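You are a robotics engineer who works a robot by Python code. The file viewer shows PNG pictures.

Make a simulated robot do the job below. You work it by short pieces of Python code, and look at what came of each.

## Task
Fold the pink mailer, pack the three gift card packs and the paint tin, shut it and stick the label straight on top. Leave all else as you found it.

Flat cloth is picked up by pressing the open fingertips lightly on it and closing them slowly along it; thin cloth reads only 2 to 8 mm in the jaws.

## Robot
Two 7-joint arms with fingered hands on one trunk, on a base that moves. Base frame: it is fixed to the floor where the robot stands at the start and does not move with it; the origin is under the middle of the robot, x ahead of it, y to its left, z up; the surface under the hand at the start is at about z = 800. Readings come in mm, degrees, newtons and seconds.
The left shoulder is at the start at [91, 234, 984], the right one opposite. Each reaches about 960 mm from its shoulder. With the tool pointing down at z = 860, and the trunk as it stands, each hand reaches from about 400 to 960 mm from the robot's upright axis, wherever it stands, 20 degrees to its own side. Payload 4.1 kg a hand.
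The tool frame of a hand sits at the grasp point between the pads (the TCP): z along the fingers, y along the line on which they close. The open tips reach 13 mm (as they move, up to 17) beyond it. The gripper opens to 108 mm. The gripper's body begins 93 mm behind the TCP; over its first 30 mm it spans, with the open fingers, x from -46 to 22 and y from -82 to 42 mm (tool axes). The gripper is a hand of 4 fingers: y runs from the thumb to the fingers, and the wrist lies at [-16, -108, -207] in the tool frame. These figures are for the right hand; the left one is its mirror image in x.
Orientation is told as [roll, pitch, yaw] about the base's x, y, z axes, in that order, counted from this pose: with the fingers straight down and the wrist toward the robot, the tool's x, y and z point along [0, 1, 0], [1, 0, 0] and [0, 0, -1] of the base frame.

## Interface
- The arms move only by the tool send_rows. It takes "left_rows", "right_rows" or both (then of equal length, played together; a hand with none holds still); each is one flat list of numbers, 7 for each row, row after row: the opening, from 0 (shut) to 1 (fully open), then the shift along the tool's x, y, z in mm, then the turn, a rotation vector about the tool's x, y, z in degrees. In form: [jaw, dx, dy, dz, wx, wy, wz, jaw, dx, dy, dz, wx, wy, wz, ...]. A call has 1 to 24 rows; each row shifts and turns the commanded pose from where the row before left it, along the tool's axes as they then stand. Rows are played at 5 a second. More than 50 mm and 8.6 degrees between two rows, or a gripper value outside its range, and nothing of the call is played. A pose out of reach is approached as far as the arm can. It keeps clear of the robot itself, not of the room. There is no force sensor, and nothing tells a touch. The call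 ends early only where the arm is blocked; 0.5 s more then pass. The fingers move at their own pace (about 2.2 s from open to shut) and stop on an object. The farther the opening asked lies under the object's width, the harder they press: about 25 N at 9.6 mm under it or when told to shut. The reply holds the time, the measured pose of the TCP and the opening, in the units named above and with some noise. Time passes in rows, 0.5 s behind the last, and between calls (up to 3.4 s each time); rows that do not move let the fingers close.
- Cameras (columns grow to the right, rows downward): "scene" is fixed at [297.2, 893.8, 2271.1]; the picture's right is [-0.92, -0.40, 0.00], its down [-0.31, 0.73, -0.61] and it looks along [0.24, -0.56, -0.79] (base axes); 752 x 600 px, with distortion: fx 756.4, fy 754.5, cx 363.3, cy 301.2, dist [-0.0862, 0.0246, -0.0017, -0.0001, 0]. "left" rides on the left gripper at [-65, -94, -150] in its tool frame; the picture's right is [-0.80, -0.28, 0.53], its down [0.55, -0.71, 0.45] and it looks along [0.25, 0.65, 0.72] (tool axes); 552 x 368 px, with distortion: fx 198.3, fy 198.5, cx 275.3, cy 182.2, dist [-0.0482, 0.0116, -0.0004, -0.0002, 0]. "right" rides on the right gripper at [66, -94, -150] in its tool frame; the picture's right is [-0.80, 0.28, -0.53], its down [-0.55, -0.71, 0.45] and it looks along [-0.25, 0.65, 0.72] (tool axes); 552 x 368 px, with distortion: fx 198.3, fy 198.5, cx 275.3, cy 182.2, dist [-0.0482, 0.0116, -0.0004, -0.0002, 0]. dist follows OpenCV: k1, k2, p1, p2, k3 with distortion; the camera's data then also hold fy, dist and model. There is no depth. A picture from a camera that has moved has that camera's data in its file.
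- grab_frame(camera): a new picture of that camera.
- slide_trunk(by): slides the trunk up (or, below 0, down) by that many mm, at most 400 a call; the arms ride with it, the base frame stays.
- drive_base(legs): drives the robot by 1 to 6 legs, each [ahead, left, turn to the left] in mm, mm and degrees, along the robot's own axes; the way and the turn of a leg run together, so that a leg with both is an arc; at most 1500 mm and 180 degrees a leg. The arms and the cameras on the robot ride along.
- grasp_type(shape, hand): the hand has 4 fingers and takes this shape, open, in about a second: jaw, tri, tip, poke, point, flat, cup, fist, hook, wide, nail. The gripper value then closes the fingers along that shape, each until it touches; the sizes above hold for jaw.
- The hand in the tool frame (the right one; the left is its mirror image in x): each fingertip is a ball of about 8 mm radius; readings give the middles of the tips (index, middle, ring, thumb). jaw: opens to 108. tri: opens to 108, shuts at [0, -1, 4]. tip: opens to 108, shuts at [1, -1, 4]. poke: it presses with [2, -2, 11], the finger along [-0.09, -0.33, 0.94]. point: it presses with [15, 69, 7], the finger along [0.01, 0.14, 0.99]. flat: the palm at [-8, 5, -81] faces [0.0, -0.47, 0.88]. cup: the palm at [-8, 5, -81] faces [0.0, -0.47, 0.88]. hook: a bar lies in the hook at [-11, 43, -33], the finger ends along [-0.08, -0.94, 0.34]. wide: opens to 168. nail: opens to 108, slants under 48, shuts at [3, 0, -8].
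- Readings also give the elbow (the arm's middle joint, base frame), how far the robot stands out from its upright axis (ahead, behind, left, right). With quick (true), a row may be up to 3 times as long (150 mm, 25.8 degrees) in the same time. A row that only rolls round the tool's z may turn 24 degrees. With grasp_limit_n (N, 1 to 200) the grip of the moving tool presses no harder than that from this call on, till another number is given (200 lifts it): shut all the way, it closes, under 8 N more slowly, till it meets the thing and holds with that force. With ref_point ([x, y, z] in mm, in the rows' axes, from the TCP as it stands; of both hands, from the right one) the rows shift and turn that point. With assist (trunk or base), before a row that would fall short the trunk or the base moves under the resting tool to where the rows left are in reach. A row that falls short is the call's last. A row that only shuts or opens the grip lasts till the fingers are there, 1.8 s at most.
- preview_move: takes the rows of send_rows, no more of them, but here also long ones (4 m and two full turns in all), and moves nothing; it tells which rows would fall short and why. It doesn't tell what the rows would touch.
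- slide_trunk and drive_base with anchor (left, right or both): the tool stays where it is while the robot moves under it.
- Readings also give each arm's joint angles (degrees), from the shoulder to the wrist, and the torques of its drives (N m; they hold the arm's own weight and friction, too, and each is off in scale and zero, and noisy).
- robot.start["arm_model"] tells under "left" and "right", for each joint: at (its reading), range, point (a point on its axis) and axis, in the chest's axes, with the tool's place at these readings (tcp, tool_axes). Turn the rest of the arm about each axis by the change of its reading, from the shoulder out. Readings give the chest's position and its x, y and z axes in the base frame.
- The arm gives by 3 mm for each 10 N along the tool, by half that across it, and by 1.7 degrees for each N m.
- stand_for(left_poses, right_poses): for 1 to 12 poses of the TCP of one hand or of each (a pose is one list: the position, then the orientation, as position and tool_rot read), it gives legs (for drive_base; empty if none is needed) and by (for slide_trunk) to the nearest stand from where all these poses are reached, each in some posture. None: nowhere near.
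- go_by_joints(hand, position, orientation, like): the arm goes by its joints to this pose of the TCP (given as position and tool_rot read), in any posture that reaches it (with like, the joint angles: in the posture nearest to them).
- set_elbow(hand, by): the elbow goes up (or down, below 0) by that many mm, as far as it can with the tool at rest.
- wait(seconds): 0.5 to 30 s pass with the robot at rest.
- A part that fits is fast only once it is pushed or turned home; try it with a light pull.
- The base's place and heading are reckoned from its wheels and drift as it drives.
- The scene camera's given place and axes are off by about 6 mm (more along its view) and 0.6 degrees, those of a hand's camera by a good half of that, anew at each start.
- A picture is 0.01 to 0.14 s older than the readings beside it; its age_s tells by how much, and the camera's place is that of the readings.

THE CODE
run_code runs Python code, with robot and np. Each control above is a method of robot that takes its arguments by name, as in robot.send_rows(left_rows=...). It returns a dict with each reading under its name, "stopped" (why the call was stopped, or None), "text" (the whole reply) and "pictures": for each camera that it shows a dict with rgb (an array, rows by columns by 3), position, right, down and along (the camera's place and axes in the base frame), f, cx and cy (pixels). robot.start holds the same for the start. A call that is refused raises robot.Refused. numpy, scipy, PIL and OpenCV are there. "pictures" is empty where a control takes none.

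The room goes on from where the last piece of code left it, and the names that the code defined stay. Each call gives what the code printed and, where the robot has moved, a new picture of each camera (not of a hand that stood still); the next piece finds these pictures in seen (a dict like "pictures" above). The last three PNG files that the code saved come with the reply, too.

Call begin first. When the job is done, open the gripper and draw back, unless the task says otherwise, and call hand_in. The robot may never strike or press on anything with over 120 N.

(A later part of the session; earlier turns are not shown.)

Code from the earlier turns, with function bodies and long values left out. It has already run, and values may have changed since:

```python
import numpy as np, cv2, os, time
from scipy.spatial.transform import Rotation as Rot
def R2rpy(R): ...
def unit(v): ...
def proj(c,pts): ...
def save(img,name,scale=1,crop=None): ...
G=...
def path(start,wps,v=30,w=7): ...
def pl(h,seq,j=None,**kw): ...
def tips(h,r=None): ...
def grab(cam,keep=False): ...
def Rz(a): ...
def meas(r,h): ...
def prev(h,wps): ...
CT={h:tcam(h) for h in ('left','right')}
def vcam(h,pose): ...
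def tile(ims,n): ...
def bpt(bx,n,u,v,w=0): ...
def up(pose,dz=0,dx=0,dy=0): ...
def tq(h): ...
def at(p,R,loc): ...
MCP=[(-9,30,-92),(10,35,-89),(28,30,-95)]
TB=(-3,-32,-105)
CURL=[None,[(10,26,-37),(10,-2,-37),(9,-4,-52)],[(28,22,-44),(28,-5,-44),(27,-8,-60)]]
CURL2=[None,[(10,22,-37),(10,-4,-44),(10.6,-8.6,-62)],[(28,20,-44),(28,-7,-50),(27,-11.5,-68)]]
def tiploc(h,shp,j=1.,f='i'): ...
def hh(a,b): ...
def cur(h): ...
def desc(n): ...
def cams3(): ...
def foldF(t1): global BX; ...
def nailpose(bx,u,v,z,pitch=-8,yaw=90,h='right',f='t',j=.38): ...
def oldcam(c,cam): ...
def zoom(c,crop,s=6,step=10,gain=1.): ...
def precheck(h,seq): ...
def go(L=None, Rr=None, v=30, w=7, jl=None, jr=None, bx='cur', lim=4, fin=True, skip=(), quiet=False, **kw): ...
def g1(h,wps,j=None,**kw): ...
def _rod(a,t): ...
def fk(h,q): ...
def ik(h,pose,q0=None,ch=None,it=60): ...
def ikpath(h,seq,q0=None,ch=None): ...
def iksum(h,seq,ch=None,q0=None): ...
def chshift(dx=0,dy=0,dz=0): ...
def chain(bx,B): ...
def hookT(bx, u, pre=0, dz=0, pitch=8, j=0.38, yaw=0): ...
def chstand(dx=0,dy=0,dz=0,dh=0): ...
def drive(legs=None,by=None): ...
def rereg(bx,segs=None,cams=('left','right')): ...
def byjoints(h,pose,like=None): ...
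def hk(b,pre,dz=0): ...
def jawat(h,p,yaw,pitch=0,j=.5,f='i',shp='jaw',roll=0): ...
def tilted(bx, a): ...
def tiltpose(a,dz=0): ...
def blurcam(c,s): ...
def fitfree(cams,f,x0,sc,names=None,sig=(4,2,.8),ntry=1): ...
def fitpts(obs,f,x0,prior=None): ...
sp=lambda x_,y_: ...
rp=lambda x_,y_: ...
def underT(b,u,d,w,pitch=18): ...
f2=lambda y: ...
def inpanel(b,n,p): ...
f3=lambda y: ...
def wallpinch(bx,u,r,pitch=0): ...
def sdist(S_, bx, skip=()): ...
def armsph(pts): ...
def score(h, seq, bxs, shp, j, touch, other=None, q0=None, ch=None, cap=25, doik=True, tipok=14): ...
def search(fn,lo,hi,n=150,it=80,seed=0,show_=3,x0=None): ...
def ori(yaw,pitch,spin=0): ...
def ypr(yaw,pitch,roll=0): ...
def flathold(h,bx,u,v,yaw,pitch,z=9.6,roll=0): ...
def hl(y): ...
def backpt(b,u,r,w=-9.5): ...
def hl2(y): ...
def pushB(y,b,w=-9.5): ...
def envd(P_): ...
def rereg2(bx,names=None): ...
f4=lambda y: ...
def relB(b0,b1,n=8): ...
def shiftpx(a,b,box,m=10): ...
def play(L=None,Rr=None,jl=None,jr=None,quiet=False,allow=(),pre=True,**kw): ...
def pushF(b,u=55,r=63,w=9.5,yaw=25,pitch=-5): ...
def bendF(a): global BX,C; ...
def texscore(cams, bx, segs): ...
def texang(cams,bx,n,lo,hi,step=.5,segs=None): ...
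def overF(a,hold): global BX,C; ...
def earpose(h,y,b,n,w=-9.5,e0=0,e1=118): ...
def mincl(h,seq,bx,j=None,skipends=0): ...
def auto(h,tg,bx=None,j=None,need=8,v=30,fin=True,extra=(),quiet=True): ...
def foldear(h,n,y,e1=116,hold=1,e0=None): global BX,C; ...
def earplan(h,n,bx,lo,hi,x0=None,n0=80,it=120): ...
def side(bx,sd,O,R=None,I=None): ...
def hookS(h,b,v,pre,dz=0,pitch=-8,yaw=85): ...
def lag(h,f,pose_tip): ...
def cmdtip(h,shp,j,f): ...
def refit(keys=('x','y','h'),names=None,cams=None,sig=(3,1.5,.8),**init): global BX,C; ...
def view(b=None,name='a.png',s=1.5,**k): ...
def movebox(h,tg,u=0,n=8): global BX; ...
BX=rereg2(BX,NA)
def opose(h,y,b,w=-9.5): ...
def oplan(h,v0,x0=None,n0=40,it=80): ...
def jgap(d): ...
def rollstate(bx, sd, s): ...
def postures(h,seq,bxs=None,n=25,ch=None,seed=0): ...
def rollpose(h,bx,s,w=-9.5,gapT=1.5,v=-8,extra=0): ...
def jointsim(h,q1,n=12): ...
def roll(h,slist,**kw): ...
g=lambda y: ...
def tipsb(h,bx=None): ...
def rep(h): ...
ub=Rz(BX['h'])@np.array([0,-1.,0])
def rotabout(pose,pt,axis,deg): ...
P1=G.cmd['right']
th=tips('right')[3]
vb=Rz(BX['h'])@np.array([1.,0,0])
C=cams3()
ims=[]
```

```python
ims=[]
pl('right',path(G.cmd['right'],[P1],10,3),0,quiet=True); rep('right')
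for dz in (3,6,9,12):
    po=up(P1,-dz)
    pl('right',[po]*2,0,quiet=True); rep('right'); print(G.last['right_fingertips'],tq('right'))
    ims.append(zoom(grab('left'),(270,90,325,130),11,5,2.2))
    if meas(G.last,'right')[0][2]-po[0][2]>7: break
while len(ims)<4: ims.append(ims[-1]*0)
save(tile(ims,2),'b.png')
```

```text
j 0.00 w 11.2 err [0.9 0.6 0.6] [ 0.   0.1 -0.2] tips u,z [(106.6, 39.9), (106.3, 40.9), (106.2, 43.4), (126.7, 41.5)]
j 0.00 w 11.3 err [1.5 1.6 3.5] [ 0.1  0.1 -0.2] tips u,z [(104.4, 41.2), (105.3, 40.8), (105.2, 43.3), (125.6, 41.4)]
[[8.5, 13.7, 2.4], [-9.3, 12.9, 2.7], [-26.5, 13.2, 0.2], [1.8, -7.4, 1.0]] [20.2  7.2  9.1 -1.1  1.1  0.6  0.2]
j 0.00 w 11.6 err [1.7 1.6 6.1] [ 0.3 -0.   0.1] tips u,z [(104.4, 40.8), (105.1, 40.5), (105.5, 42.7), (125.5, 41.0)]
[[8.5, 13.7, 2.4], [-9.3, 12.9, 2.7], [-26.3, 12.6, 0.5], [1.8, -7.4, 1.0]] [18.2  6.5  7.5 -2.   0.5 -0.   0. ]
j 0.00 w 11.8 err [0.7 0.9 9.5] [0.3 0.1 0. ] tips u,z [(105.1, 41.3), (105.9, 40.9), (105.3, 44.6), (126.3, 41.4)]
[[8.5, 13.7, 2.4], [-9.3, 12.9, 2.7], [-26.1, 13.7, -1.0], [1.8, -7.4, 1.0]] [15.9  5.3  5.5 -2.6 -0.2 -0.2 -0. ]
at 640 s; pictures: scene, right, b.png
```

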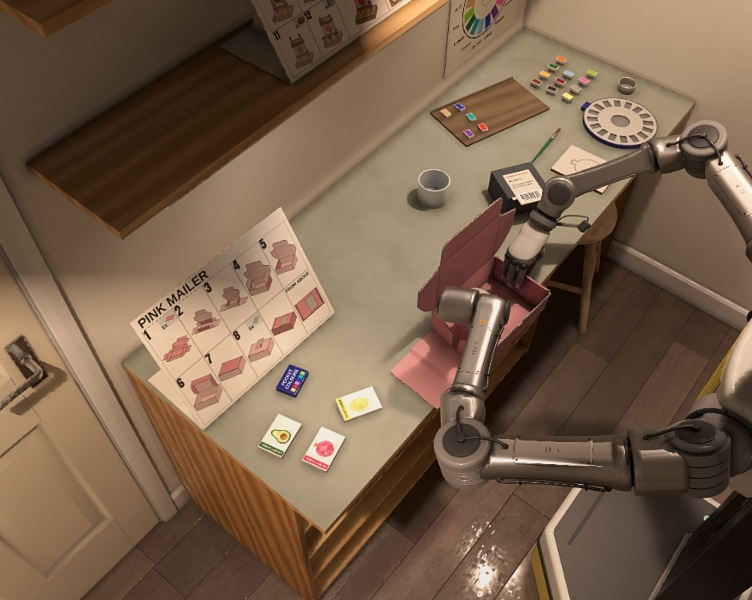

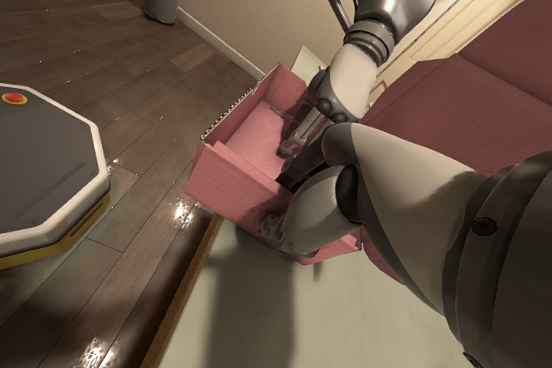

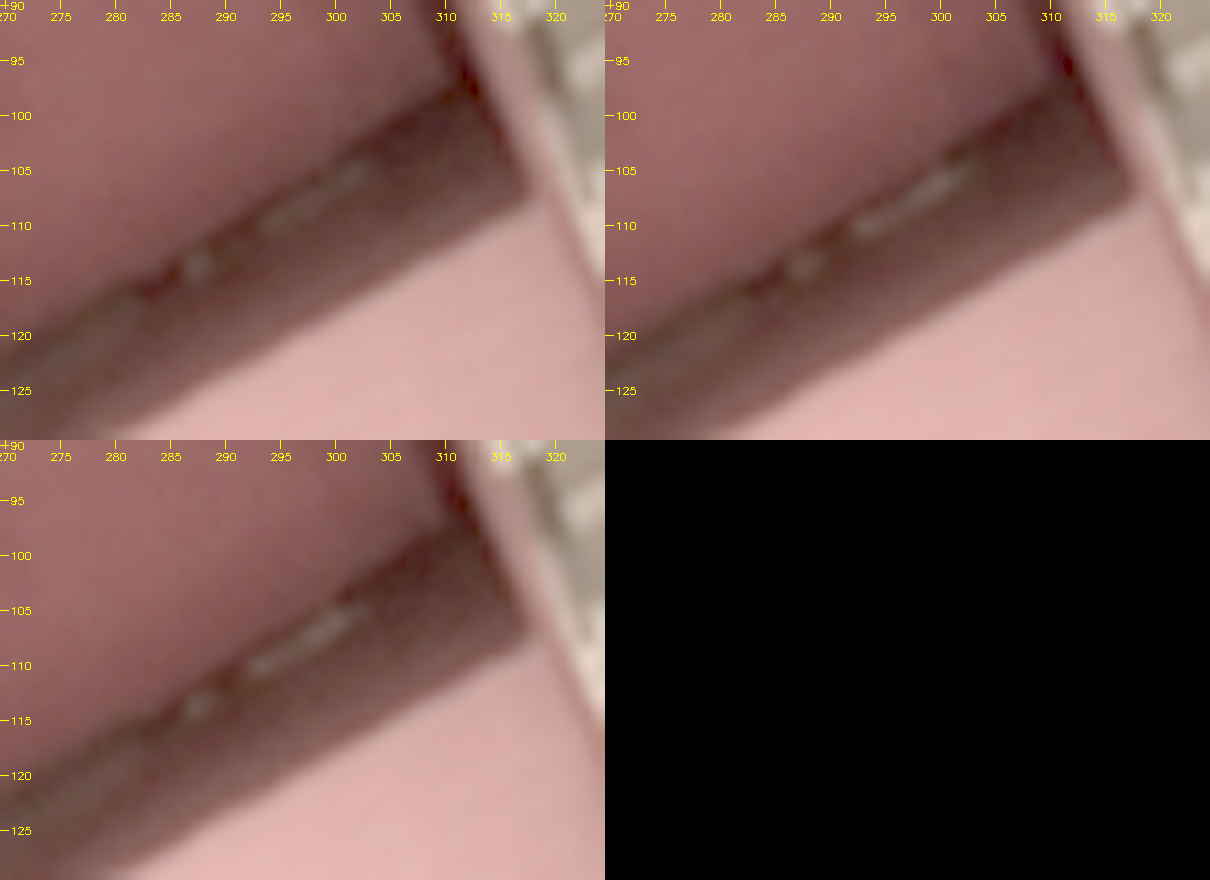

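```python
pl('right',[P1]*2,0,quiet=True); rep('right')
ims=[]
for j,du in ((.2,-3),(.35,-9),(.55,-19)):
    pl('right',[(P1[0]+ub*du,P1[1])]*3,j,quiet=True); rep('right')
    ims.append(zoom(grab('left'),(225,35,325,135),6,10,2.0))
ims.append(zoom(grab('right'),(155,125,255,225),6,10,1.3))
save(tile(ims,2),'b.png')
```

```text
j 0.00 w 11.8 err [ 0.9 -0.6  0.2] [0.  0.2 0. ] tips u,z [(106.7, 40.9), (107.4, 40.5), (107.3, 43.8), (127.8, 41.1)]
j 0.20 w 21.5 err [ 1.  -0.5  1. ] [ 0.2  0.1 -0.2] tips u,z [(97.9, 39.9), (98.0, 40.7), (99.0, 44.5), (137.3, 39.0)]
j 0.35 w 40.1 err [ 1.  -0.5 -0.2] [ 0.   0.1 -0.2] tips u,z [(82.7, 39.0), (82.8, 39.7), (84.7, 43.5), (138.2, 37.2)]
j 0.55 w 57.5 err [1.4 0.8 0.3] [ 0.   0.1 -0.2] tips u,z [(61.8, 40.8), (63.4, 40.3), (62.1, 44.6), (138.1, 37.3)]
at 645 s; pictures: scene, right, b.png
```

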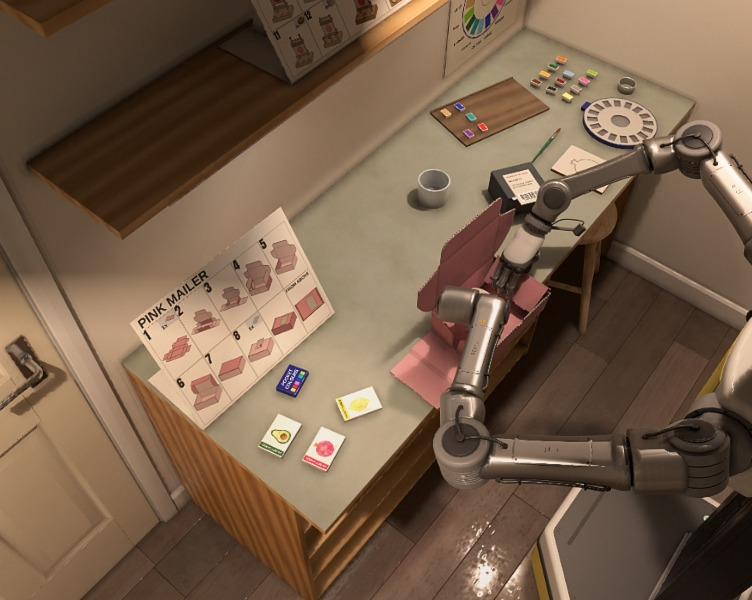

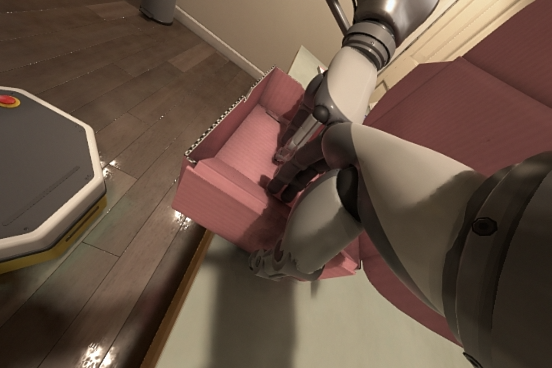

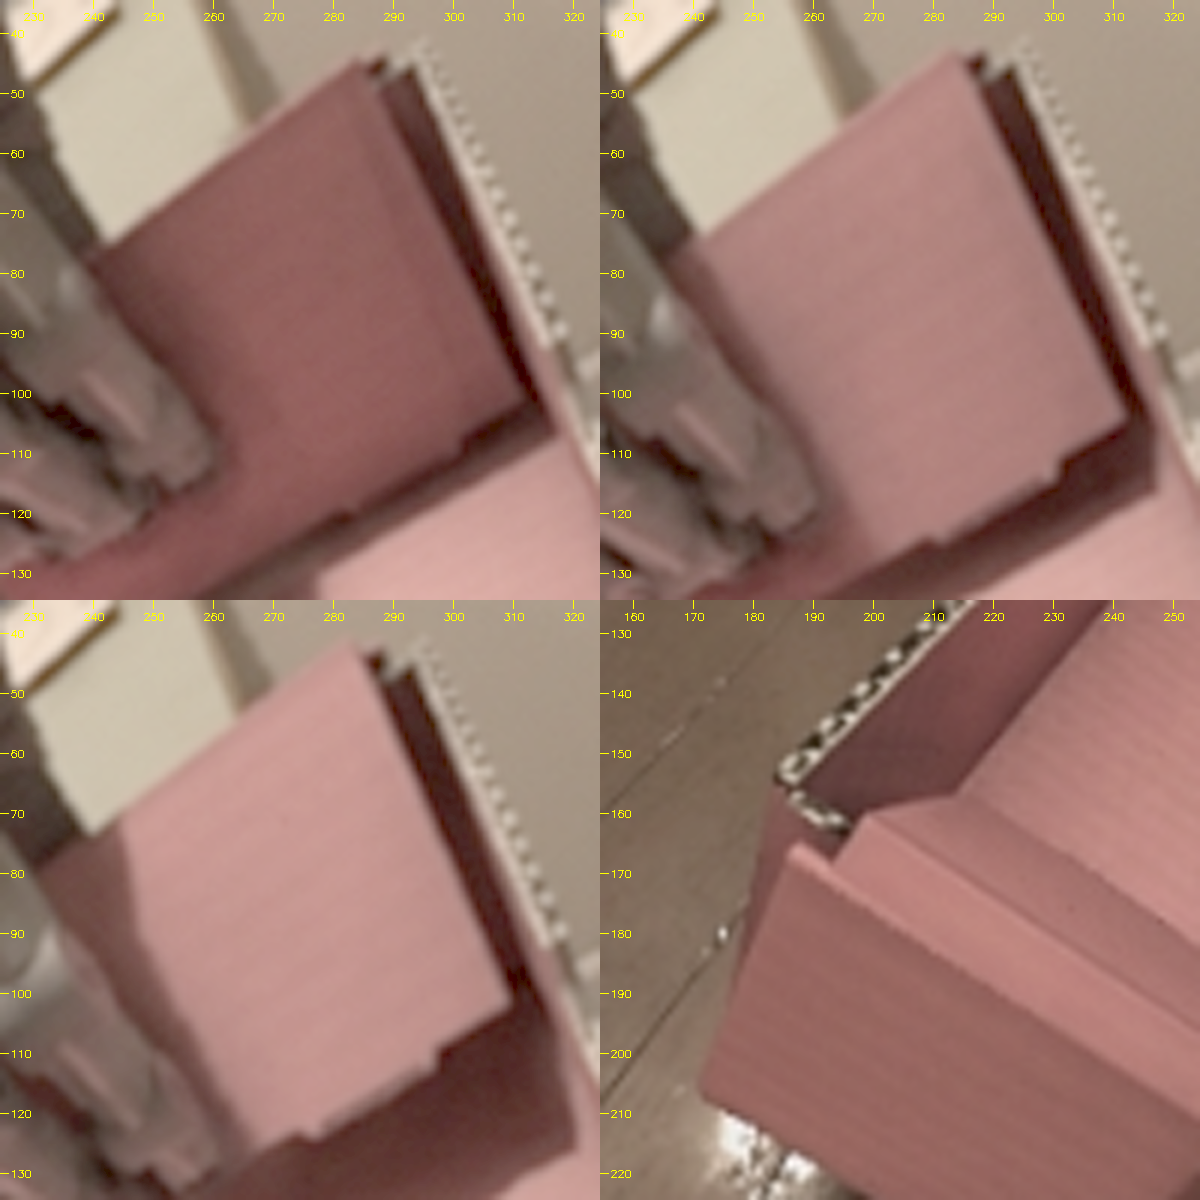

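```python
print(CURL,CURL2,MCP,TB)
p,R=G.cmd['right']
pl('right',path((p,R),[(p+ub*2+[0,0,25],R)],8,5),.75,quiet=True)
p,R=G.cmd['right']
pl('right',path((p,R),[(p+ub*10+[0,0,25],R),(p+ub*15+[0,0,75],R)],12,5),.9)
C=cams3()
save(tile([zoom(C[1],(225,35,335,145),6,10,2.0),zoom(C[2],(165,135,275,245),6,10,1.3)],2),'b.png')
```

```text
[None, [(10, 26, -37), (10, -2, -37), (9, -4, -52)], [(28, 22, -44), (28, -5, -44), (27, -8, -60)]] [None, [(10, 22, -37), (10, -4, -44), (10.6, -8.6, -62)], [(28, 20, -44), (28, -7, -50), (27, -11.5, -68)]] [(-9, 30, -92), (10, 35, -89), (28, 30, -95)] (-3, -32, -105)
R p [  35.4 -137.4  144.9] rpy [ 0.1 -3.2 86.3] w 98.4 jaw err [-0.6 -1.6  1.8] [ 0.   0.1 -0.2] q [ 89  64 -96  90 -40  47 115]
at 648 s; pictures: scene, right, b.png
```

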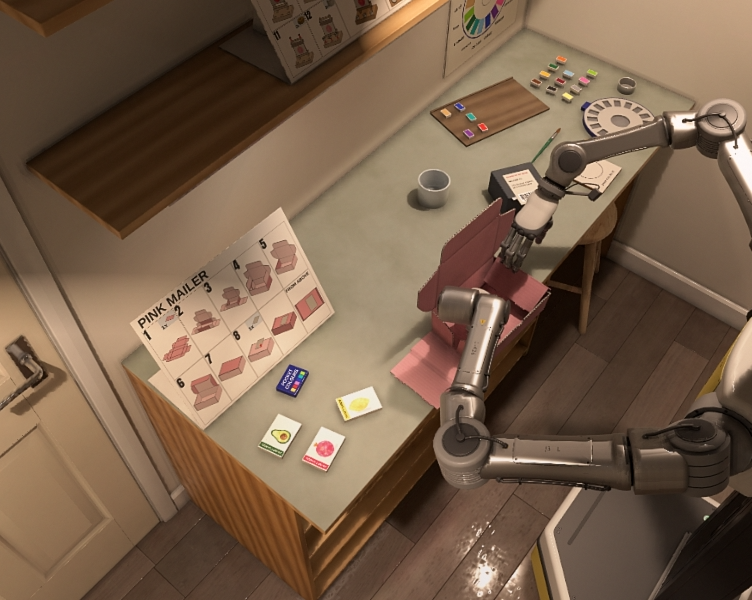

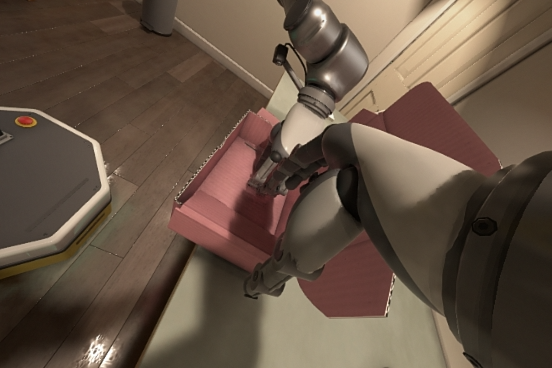

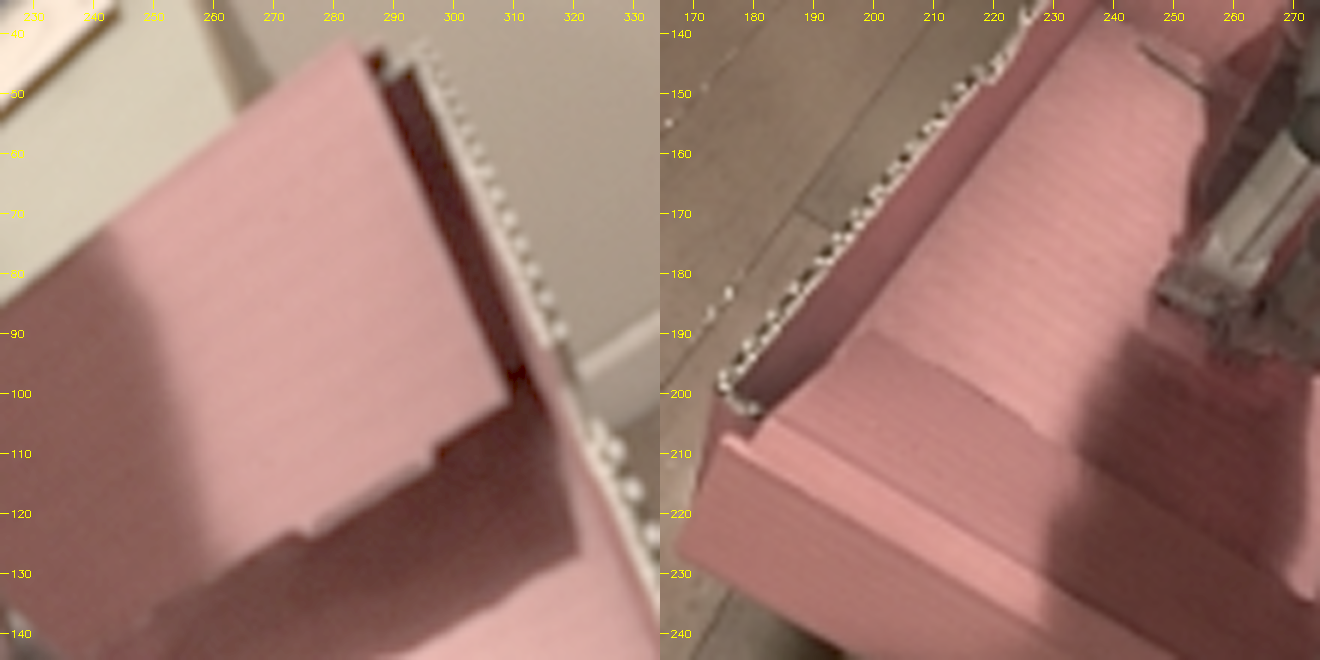

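```python
BX.update(Or=82,Rr=35,Ir=100,F=84,B=82,EFr=86,EBr=86)
tgt=bpt(BX,'Rr',195,-74.7)
def lp(y,tgt=tgt,h='right'):
    d=Rz(BX['h']+y[3])@np.array([np.cos(np.radians(y[4])),0,-np.sin(np.radians(y[4]))]); R=ypr(y[0],y[1],y[2])
    return (tgt-d*y[5]-R@CT[h][0],R)
def fn(y):
    po=lp(y); px=proj(vcam('right',po),[tgt])[0]
    vis=min(px[0]-50,235-px[0],px[1]-45,325-px[1])/2
    if vis<0: return (vis-200,'vis')
    s=score('right',[po],[BX],'jaw',.3,{},other=cur('left'),q0=G.last['right_joint angles'],cap=18)
    return (min(s[0],vis)-y[5]*.08-y[4]*.1,s[1])
y=search(fn,[0,-90,-60,-6,5,60],[130,10,60,6,25,160],n=500,it=250)
po=lp(y); print(po[0],R2rpy(po[1]),proj(vcam('right',po),[tgt]),iksum('right',path(G.cmd['right'],[po])))
```

```text
12.7  [ 34.3 -54.3 -60.    1.8   5.   60. ]
12.7  [ 39.9 -70.7 -45.1   4.7   5.   60. ]
12.7  [ 32.9 -58.7 -49.9  -4.1   5.   60. ]
[  49.4 -229.8  143.8] [-60.  -54.3  34.3] [[131.4 162.1]] ('ikerr 0 margin 12', [88, 66, -96, 95, -44, 39, 119], [30, 45, -60, 117, -58, -82, 62])
at 648 s; pictures: none, as the robot has not moved
```

```python
y=np.array([34.3,-54.3,-60,0,8,72.]); po=lp(y)
auto('right',po,j=.3,quiet=False)
c=grab('right'); Cend=[c]
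save(c['rgb'],'a.png',2.5)
px=proj(c,[tgt])[0].astype(int)
save(zoom(c,(px[0]-60,px[1]-60,px[0]+60,px[1]+60),8,10,1.4),'b.png')
```

```text
R p [  37.  -227.3  148.8] rpy [-59.8 -54.5  34. ] w 31.5 jaw err [0. 0. 0.] [0. 0. 0.] q [  66   54 -108  123  -40 -112   87]
at 653 s; pictures: scene, right, a.png, b.png
```

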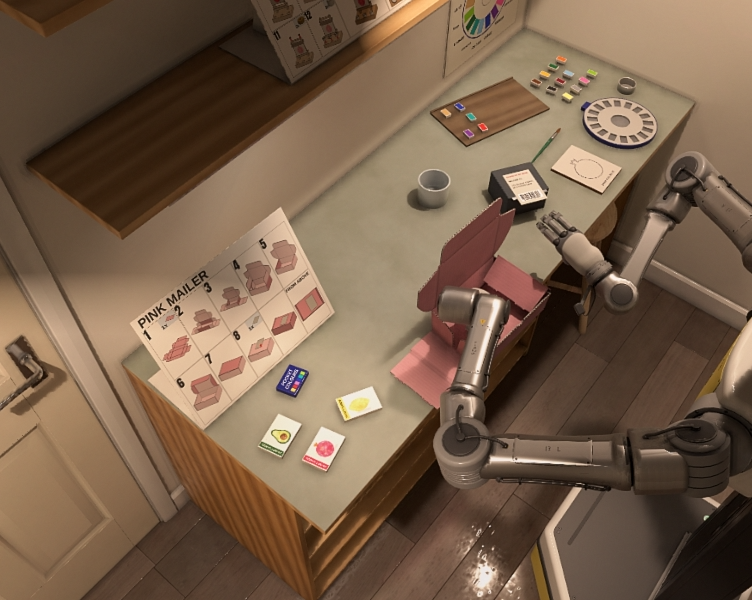

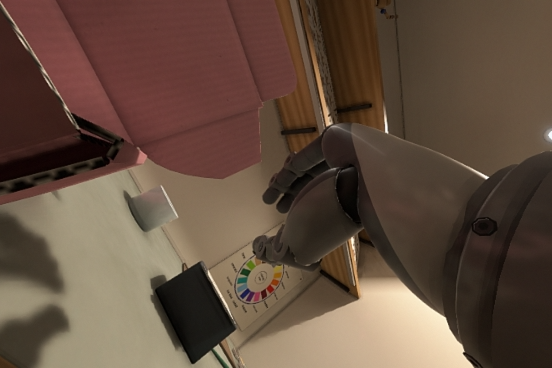

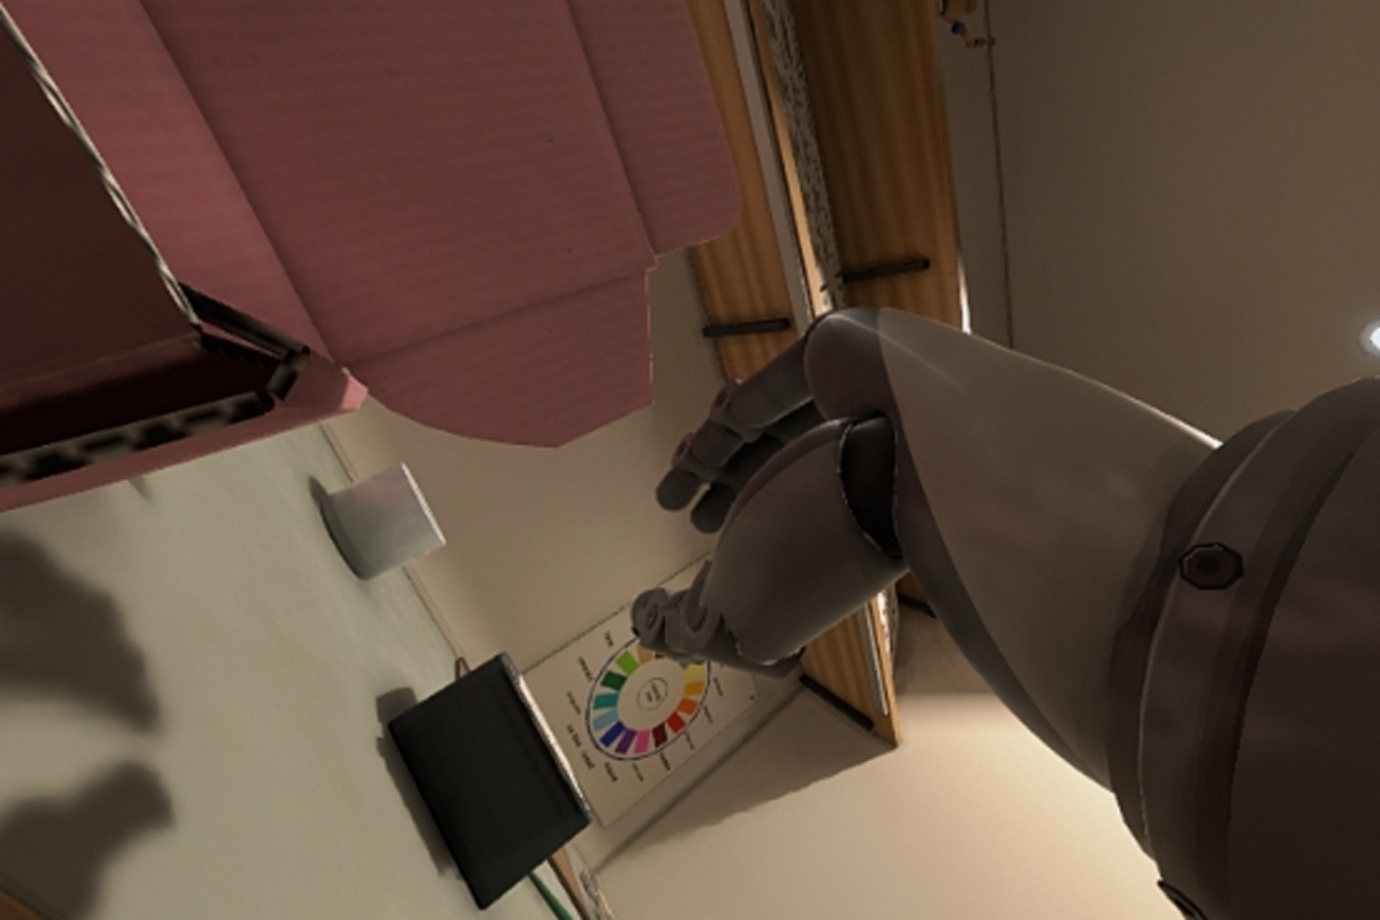

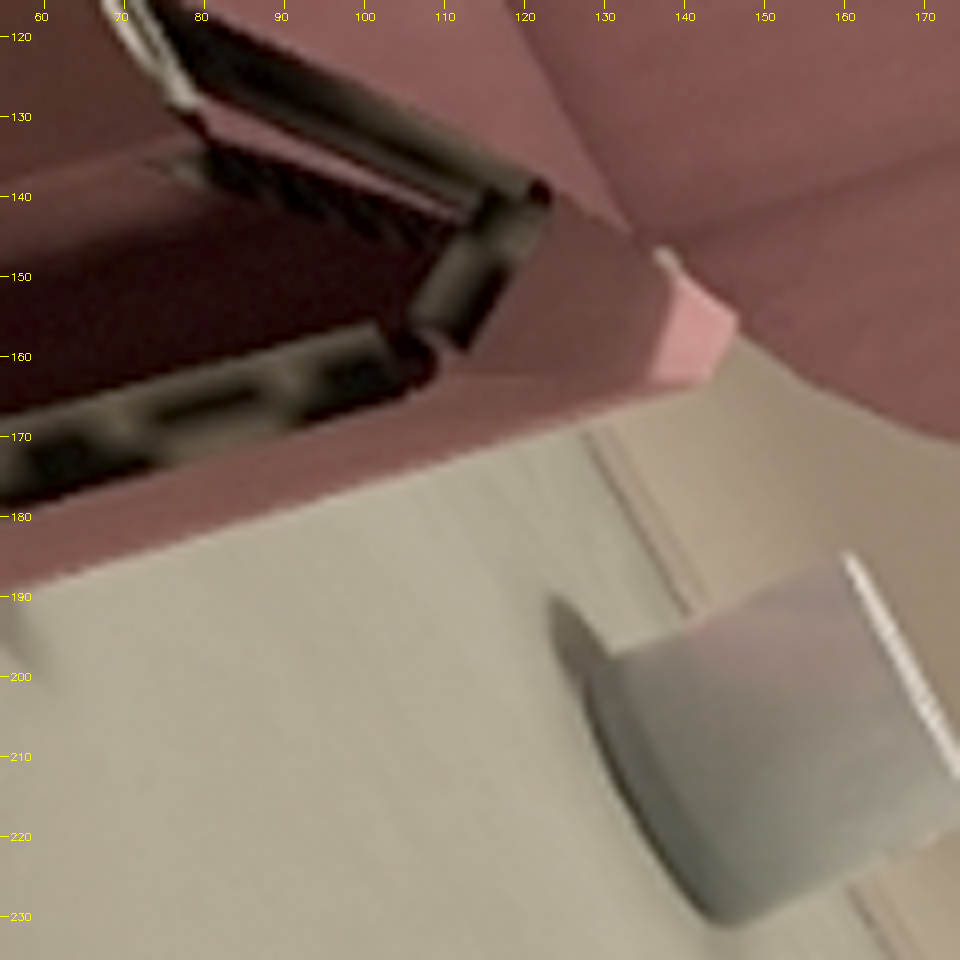

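```python
def endview(c,sg=1,v=-74.7,ur=(85,150),zr=(40,100),s=14,gain=2.2):
    o=bpt(BX,'base',0,v); eu=(bpt(BX,'base',1,v)-o); 
    H=int((zr[1]-zr[0])*s);W=int((ur[1]-ur[0])*s)
    U=(ur[0]+(np.arange(W)+.5)/s) if sg>0 else -(ur[1]-(np.arange(W)+.5)/s); Z=zr[1]-(np.arange(H)+.5)/s
    ZZ,UU=np.meshgrid(Z,U,indexing='ij'); pts=o+UU.reshape(-1,1)*eu+ZZ.reshape(-1,1)*np.array([0,0,1.])
    q=proj(c,pts).astype(np.float32); im=cv2.remap(c['rgb'],q[:,0].reshape(H,W),q[:,1].reshape(H,W),cv2.INTER_CUBIC)
    im=(255*np.clip(im/255.*gain,0,1)**.7).astype(np.uint8); ov=im.copy()
    for u in range(int(np.ceil(ur[0]/5))*5,ur[1],5):
        x=int(((u-ur[0]) if sg>0 else (ur[1]-u))*s); cv2.line(ov,(x,0),(x,H),(0,255,255),1); cv2.putText(im,str(u),(x+2,12),0,.4,(255,255,0),1); cv2.putText(ov,str(u),(x+2,12),0,.4,(255,255,0),1)
    for z in range(int(np.ceil(zr[0]/5))*5,zr[1],5):
        r=int((zr[1]-z)*s); cv2.line(ov,(0,r),(W,r),(0,255,255),1); cv2.putText(im,str(z),(2,r-2),0,.4,(255,255,0),1); cv2.putText(ov,str(z),(2,r-2),0,.4,(255,255,0),1)
    return cv2.addWeighted(im,.8,ov,.2,0)
save(endview(c),'a.png')
```

```text
at 653 s; pictures: a.png
```

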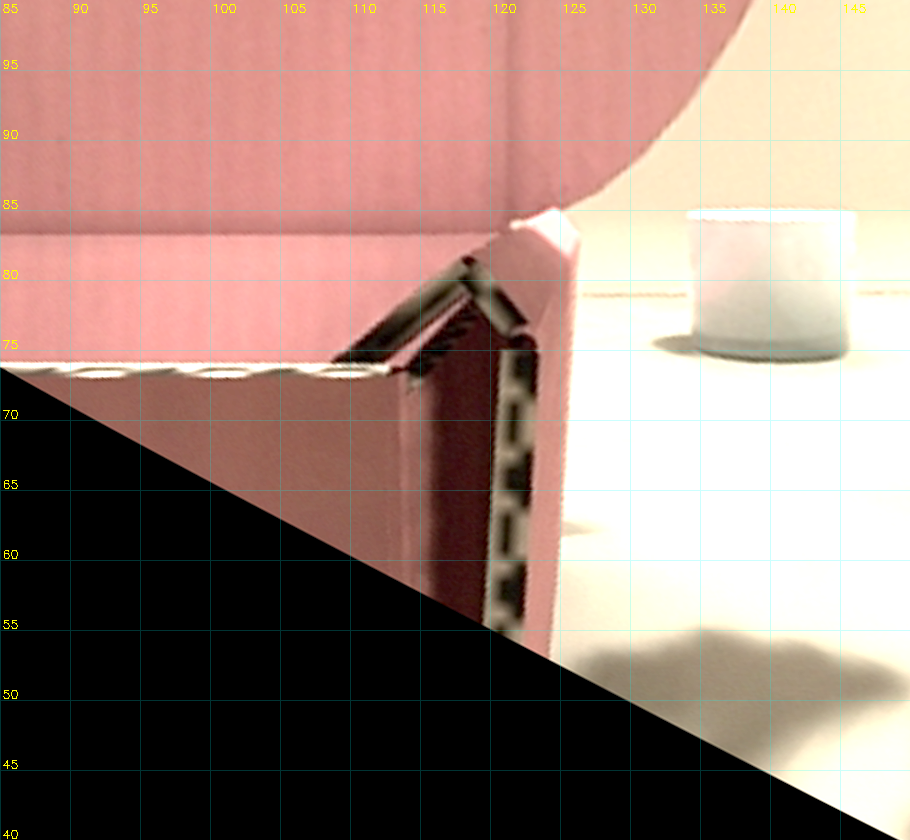

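```python
BX.update(Or=86.3,Rr=43,Ir=88)
def ridgepose(h,u,z,v=0,j=.75,pitch=-5):
    sg=1 if h=='right' else -1
    p=bpt(BX,'base',sg*u,v); p[2]=z
    return at(p,ypr(BX['h']+sg*90,pitch),tiploc(h,'jaw',j,'i'))
pa=ridgepose('right',116,125)
print(prev('right',[up(G.cmd['right'],40),pa])[:600])
auto('right',pa,j=.75,quiet=False)
rep('right')
```

```text
every row is in reach
R p [  41.5 -181.9  124.3] rpy [-0.1 -5.  86.4] w 84.4 jaw err [0. 0. 0.] [0. 0. 0.] q [ 104   64 -128   94   -7   39   84]
j 0.75 w 84.4 err [0. 0. 0.] [0. 0. 0.] tips u,z [(115.7, 122.8), (115.6, 122.7), (114.6, 125.9), (211.5, 117.0)]
at 658 s; pictures: scene, right
```

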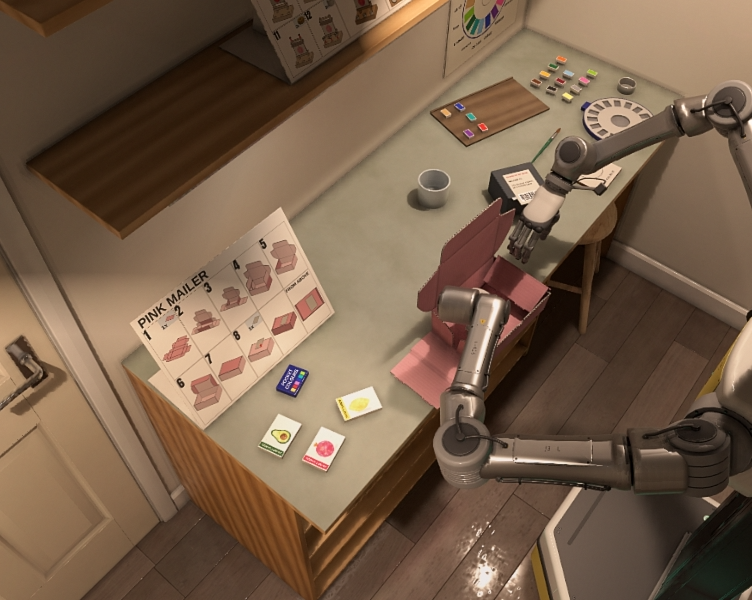

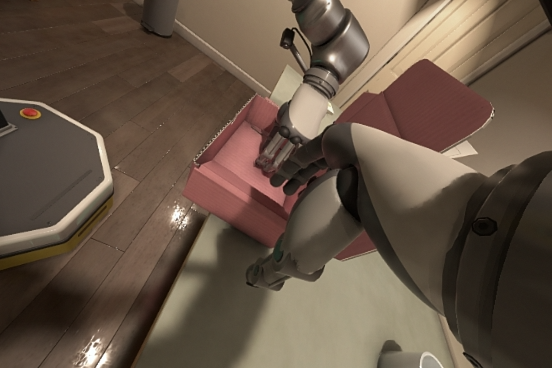

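```python
pl('right',path(G.cmd['right'],[ridgepose('right',120,93)],10,5),quiet=True); rep('right')
ims=[]
for u,z in ((119.5,88),(115,85),(113,80),(112,75)):
    pl('right',path(G.cmd['right'],[ridgepose('right',u,z)],2.5,5),quiet=True); rep('right')
    ims.append(zoom(grab('left'),(205,20,335,150),5,10,2.0))
save(tile(ims,2),'b.png')
```

```text
j 0.75 w 84.4 err [-0.8 -0.5  0.3] [-0.1  0.1  0.2] tips u,z [(120.5, 91.1), (120.3, 91.0), (119.2, 94.2), (216.2, 85.5)]
j 0.75 w 84.4 err [-0.4  0.5  0.7] [-0.1  0.1  0.2] tips u,z [(119.0, 86.5), (118.5, 86.7), (117.7, 89.6), (214.7, 80.9)]
j 0.75 w 82.8 err [-1.2  0.7  1.7] [0.2 0.2 0.5] tips u,z [(113.7, 85.6), (113.3, 84.9), (112.8, 87.8), (209.9, 78.6)]
j 0.75 w 84.4 err [-0.4  0.6  2.9] [ 0.4 -0.2  0.2] tips u,z [(111.1, 82.4), (110.9, 82.8), (111.1, 84.3), (208.0, 74.7)]
j 0.75 w 85.2 err [-0.4  2.5  5.4] [ 0.7 -0.   0.2] tips u,z [(106.8, 79.8), (108.0, 80.2), (108.2, 82.0), (205.0, 71.9)]
at 663 s; pictures: scene, right, b.png
```

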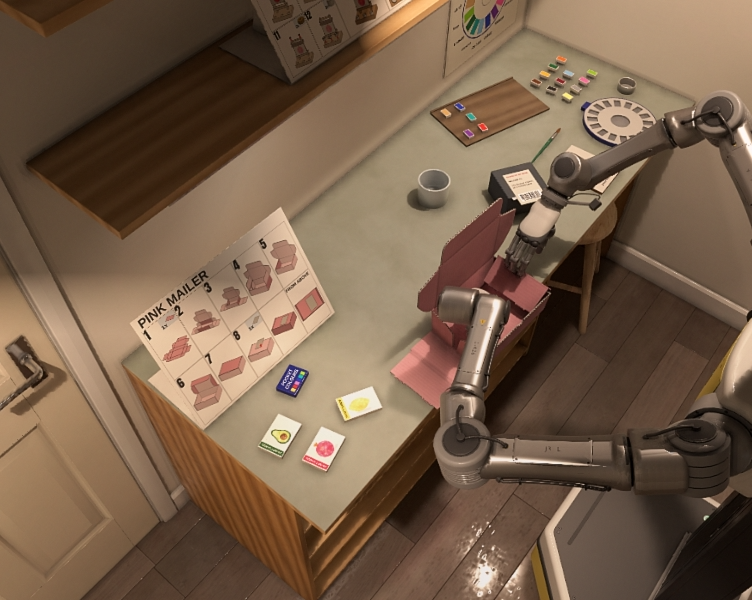

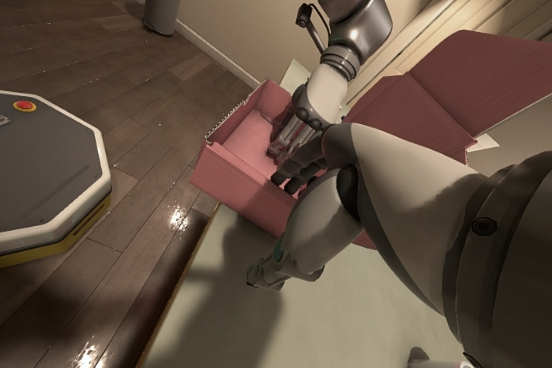

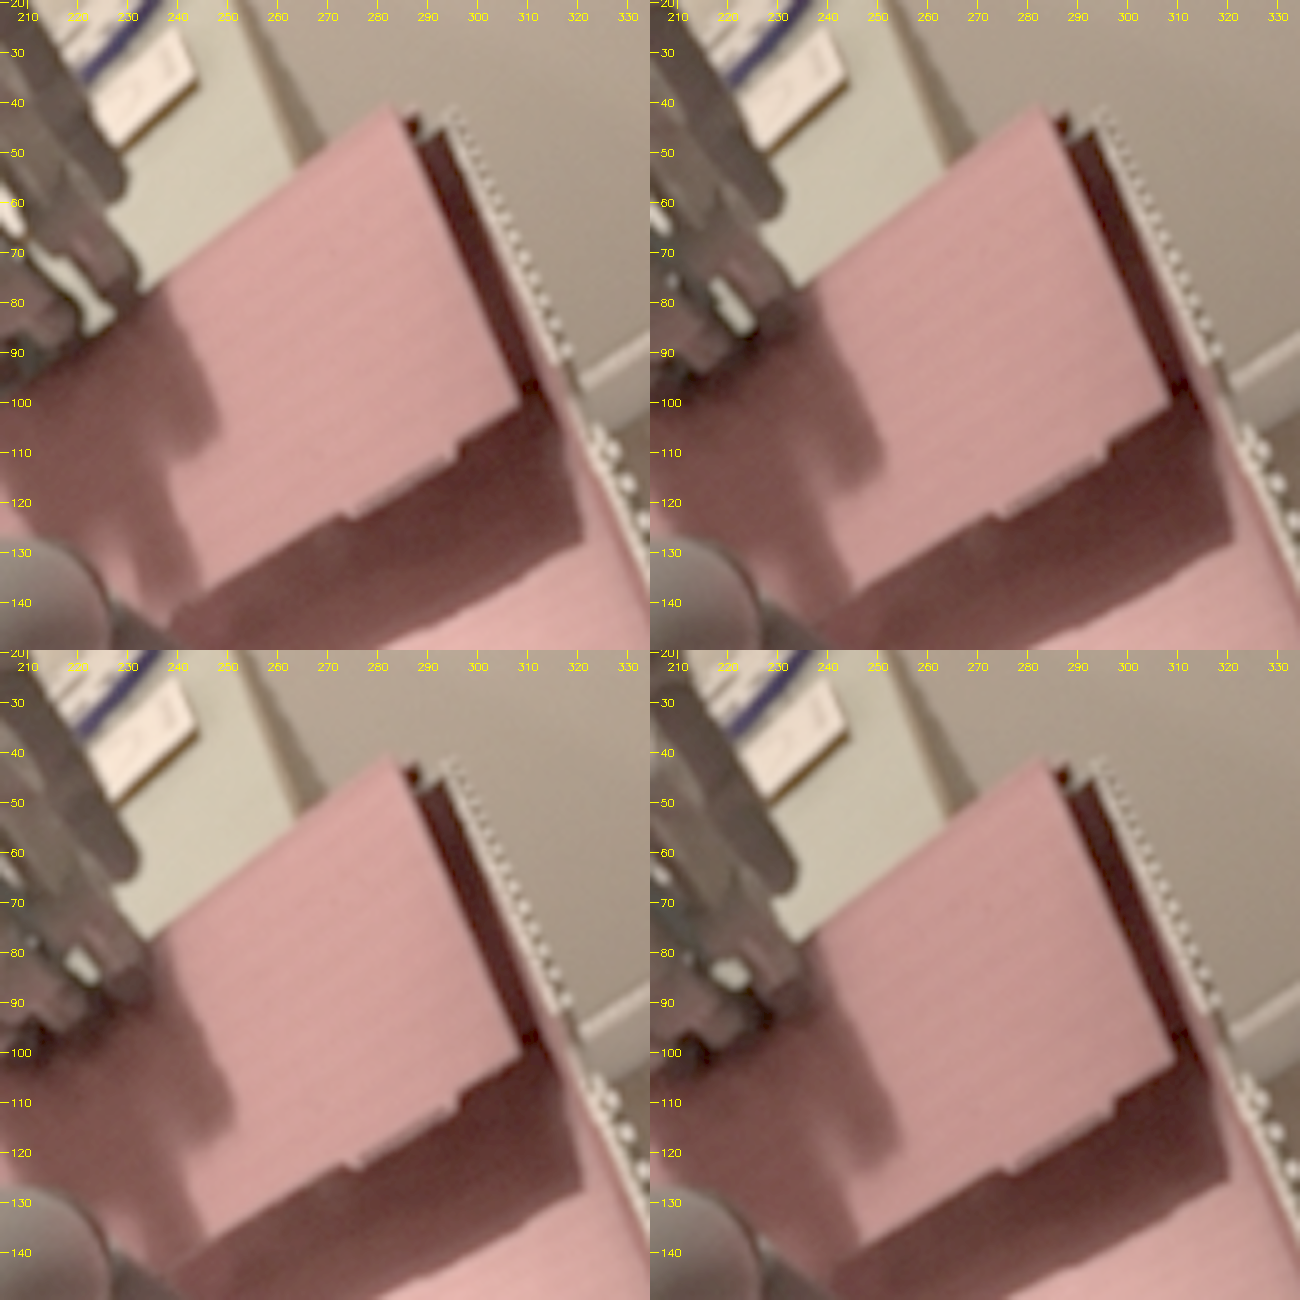

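```python
pl('right',path(G.cmd['right'],[ridgepose('right',111,86),ridgepose('right',117,92)],5,5),quiet=True); rep('right')
def pressridge(h,u,z0,z1,ut,dz=3,maxerr=14,every=2,crop=(205,20,335,150),v=0,cam='left'):
    ims=[]; z=z0; k=0
    while z>=z1:
        pl(h,path(G.cmd[h],[ridgepose(h,u,z,v)],4,5),quiet=True); rep(h)
        t=tipsb(h); um=abs(t[:3,0].mean()); e=meas(G.last,h)[0][2]-G.cmd[h][0][2]
        tg=ut(k) if callable(ut) else ut
        u+=np.clip(.8*(tg-um),-2.5,2.5); z-=dz; k+=1
        if k%every==0 or e>maxerr: ims.append(zoom(grab(cam),crop,5,10,2.0))
        if e>maxerr: break
    return ims,u,z
ims,u_,z_=pressridge('right',117,87,64,lambda k:max(113,116.5-k))
while len(ims)<4: ims.append(ims[-1]*0)
save(tile(ims[-4:],2),'b.png'); print(u_,z_)
```

```text
j 0.75 w 83.8 err [-2.6  0.3 -0.8] [-0.1  0.   0.3] tips u,z [(117.1, 89.0), (116.5, 89.6), (115.5, 92.1), (212.5, 83.4)]
j 0.75 w 83.9 err [-0.6  0.7  1. ] [-0.1  0.   0.3] tips u,z [(116.1, 86.7), (116.0, 86.4), (114.9, 88.9), (211.9, 79.7)]
j 0.75 w 84.4 err [-0.8  1.5  3. ] [ 0.1 -0.   0.5] tips u,z [(115.3, 85.4), (114.7, 85.7), (114.7, 88.1), (211.7, 78.5)]
j 0.75 w 83.7 err [-1.4  1.1  4.2] [0.5 0.1 0.4] tips u,z [(116.0, 84.9), (115.6, 84.2), (115.7, 86.6), (213.0, 76.1)]
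j 0.75 w 83.8 err [-1.1  2.6  4.8] [ 0.7 -0.2  0.3] tips u,z [(113.5, 82.6), (113.1, 82.0), (113.3, 84.5), (210.5, 73.6)]
j 0.75 w 84.7 err [-1.   2.9  8.8] [0.9 0.  0.2] tips u,z [(113.3, 83.9), (112.9, 83.2), (113.1, 85.5), (210.2, 74.4)]
j 0.75 w 84.0 err [0.3 4.1 8.8] [1.4 0.  0.2] tips u,z [(112.0, 81.3), (111.1, 80.9), (111.8, 82.9), (208.9, 71.0)]
j 0.75 w 85.0 err [-0.9  3.7 11.6] [1.7 0.1 0.4] tips u,z [(112.3, 81.4), (112.6, 81.0), (114.0, 84.4), (210.4, 70.5)]
j 0.75 w 84.4 err [-0.4  4.5 12.4] [ 2.  -0.1  0.4] tips u,z [(111.8, 79.0), (111.2, 78.9), (113.2, 82.9), (209.5, 68.1)]
119.08000000000001 63
at 670 s; pictures: scene, b.png
```

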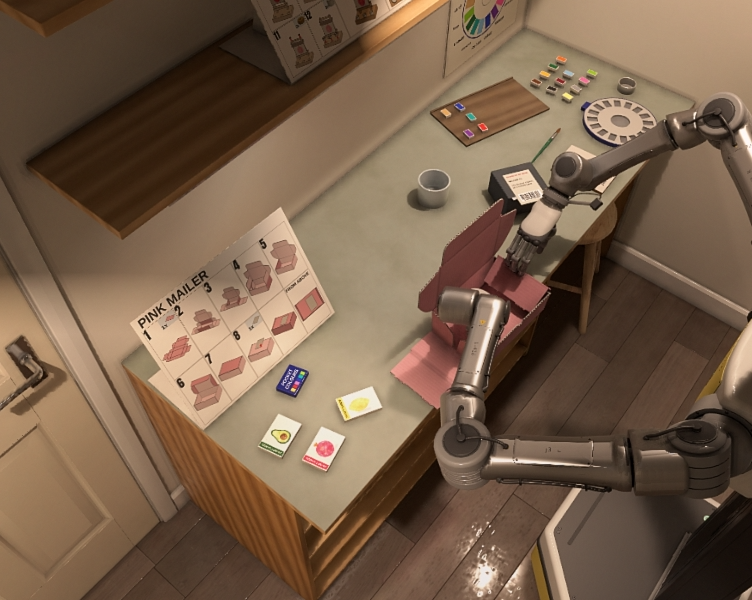

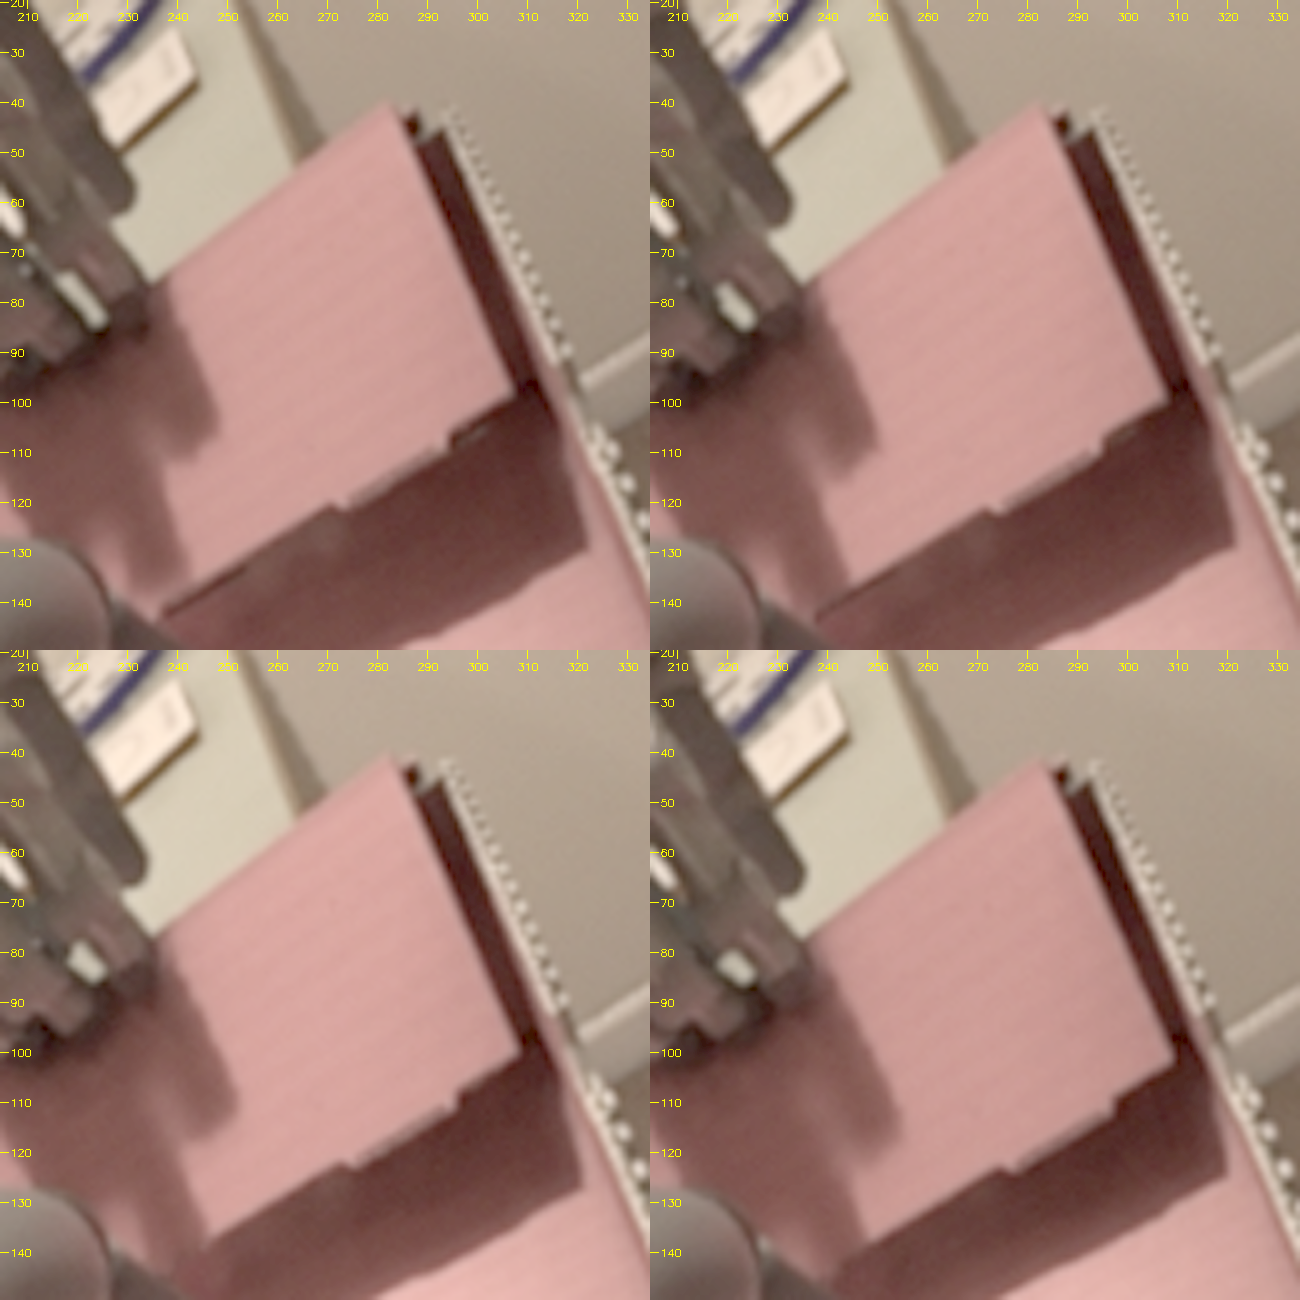

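```python
pl('right',path(G.cmd['right'],[ridgepose('right',114,86),ridgepose('right',116,96),ridgepose('right',131,96),ridgepose('right',130,86)],6,5),quiet=True); rep('right')
pl('right',path(G.cmd['right'],[ridgepose('right',120,85.5)],3,5),quiet=True); rep('right')
i0=zoom(grab('left'),(205,20,335,150),5,10,2.0)
ims,u_,z_=pressridge('right',119,84,64,lambda k:max(114.5,118.5-.7*k),every=3,maxerr=15)
ims=[i0]+ims[-2:]+[zoom(grab('left'),(205,20,335,150),5,10,2.0)]
while len(ims)<4: ims.append(ims[-1]*0)
save(tile(ims,2),'b.png'); print(u_,z_)
```

```text
j 0.75 w 83.9 err [-0.6  1.1  3.5] [-0.1  0.3  0.3] tips u,z [(128.4, 87.3), (129.4, 88.7), (128.1, 92.1), (224.9, 80.9)]
j 0.75 w 84.0 err [-0.1 -0.7  2.6] [0.3 0.1 0.1] tips u,z [(119.6, 88.1), (120.2, 85.9), (120.0, 91.1), (216.6, 79.2)]
j 0.75 w 83.4 err [-1.1  0.8  3.3] [0.3 0.2 0.2] tips u,z [(117.8, 85.6), (117.9, 86.2), (117.5, 90.3), (214.2, 78.4)]
j 0.75 w 83.3 err [-0.3  0.2  4.3] [0.7 0.2 0.1] tips u,z [(118.5, 85.3), (119.1, 84.5), (118.7, 88.6), (215.3, 76.1)]
j 0.75 w 83.6 err [-0.2 -0.3  7.6] [ 1.  -0.1  0.1] tips u,z [(118.6, 84.9), (118.9, 85.1), (118.5, 89.3), (215.0, 76.1)]
j 0.75 w 81.5 err [0.7 1.4 9.4] [ 1.7 -0.2  0.3] tips u,z [(116.9, 84.5), (117.1, 85.5), (115.4, 88.7), (211.8, 74.4)]
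j 0.75 w 83.6 err [ 0.7  1.7 12. ] [ 1.9 -0.5 -0. ] tips u,z [(116.0, 83.7), (116.8, 84.4), (115.3, 88.6), (211.5, 73.8)]
j 0.75 w 82.3 err [-0.7  0.7 13.6] [ 2.3 -0.6  0.2] tips u,z [(116.5, 83.6), (115.9, 84.2), (116.0, 87.6), (212.2, 72.1)]
j 0.75 w 83.7 err [-0.4  0.1 16.3] [ 2.6 -0.7  0.3] tips u,z [(115.8, 82.1), (115.5, 84.1), (115.7, 87.6), (211.8, 71.6)]
115.42666666666665 63
at 678 s; pictures: scene, right, b.png
```

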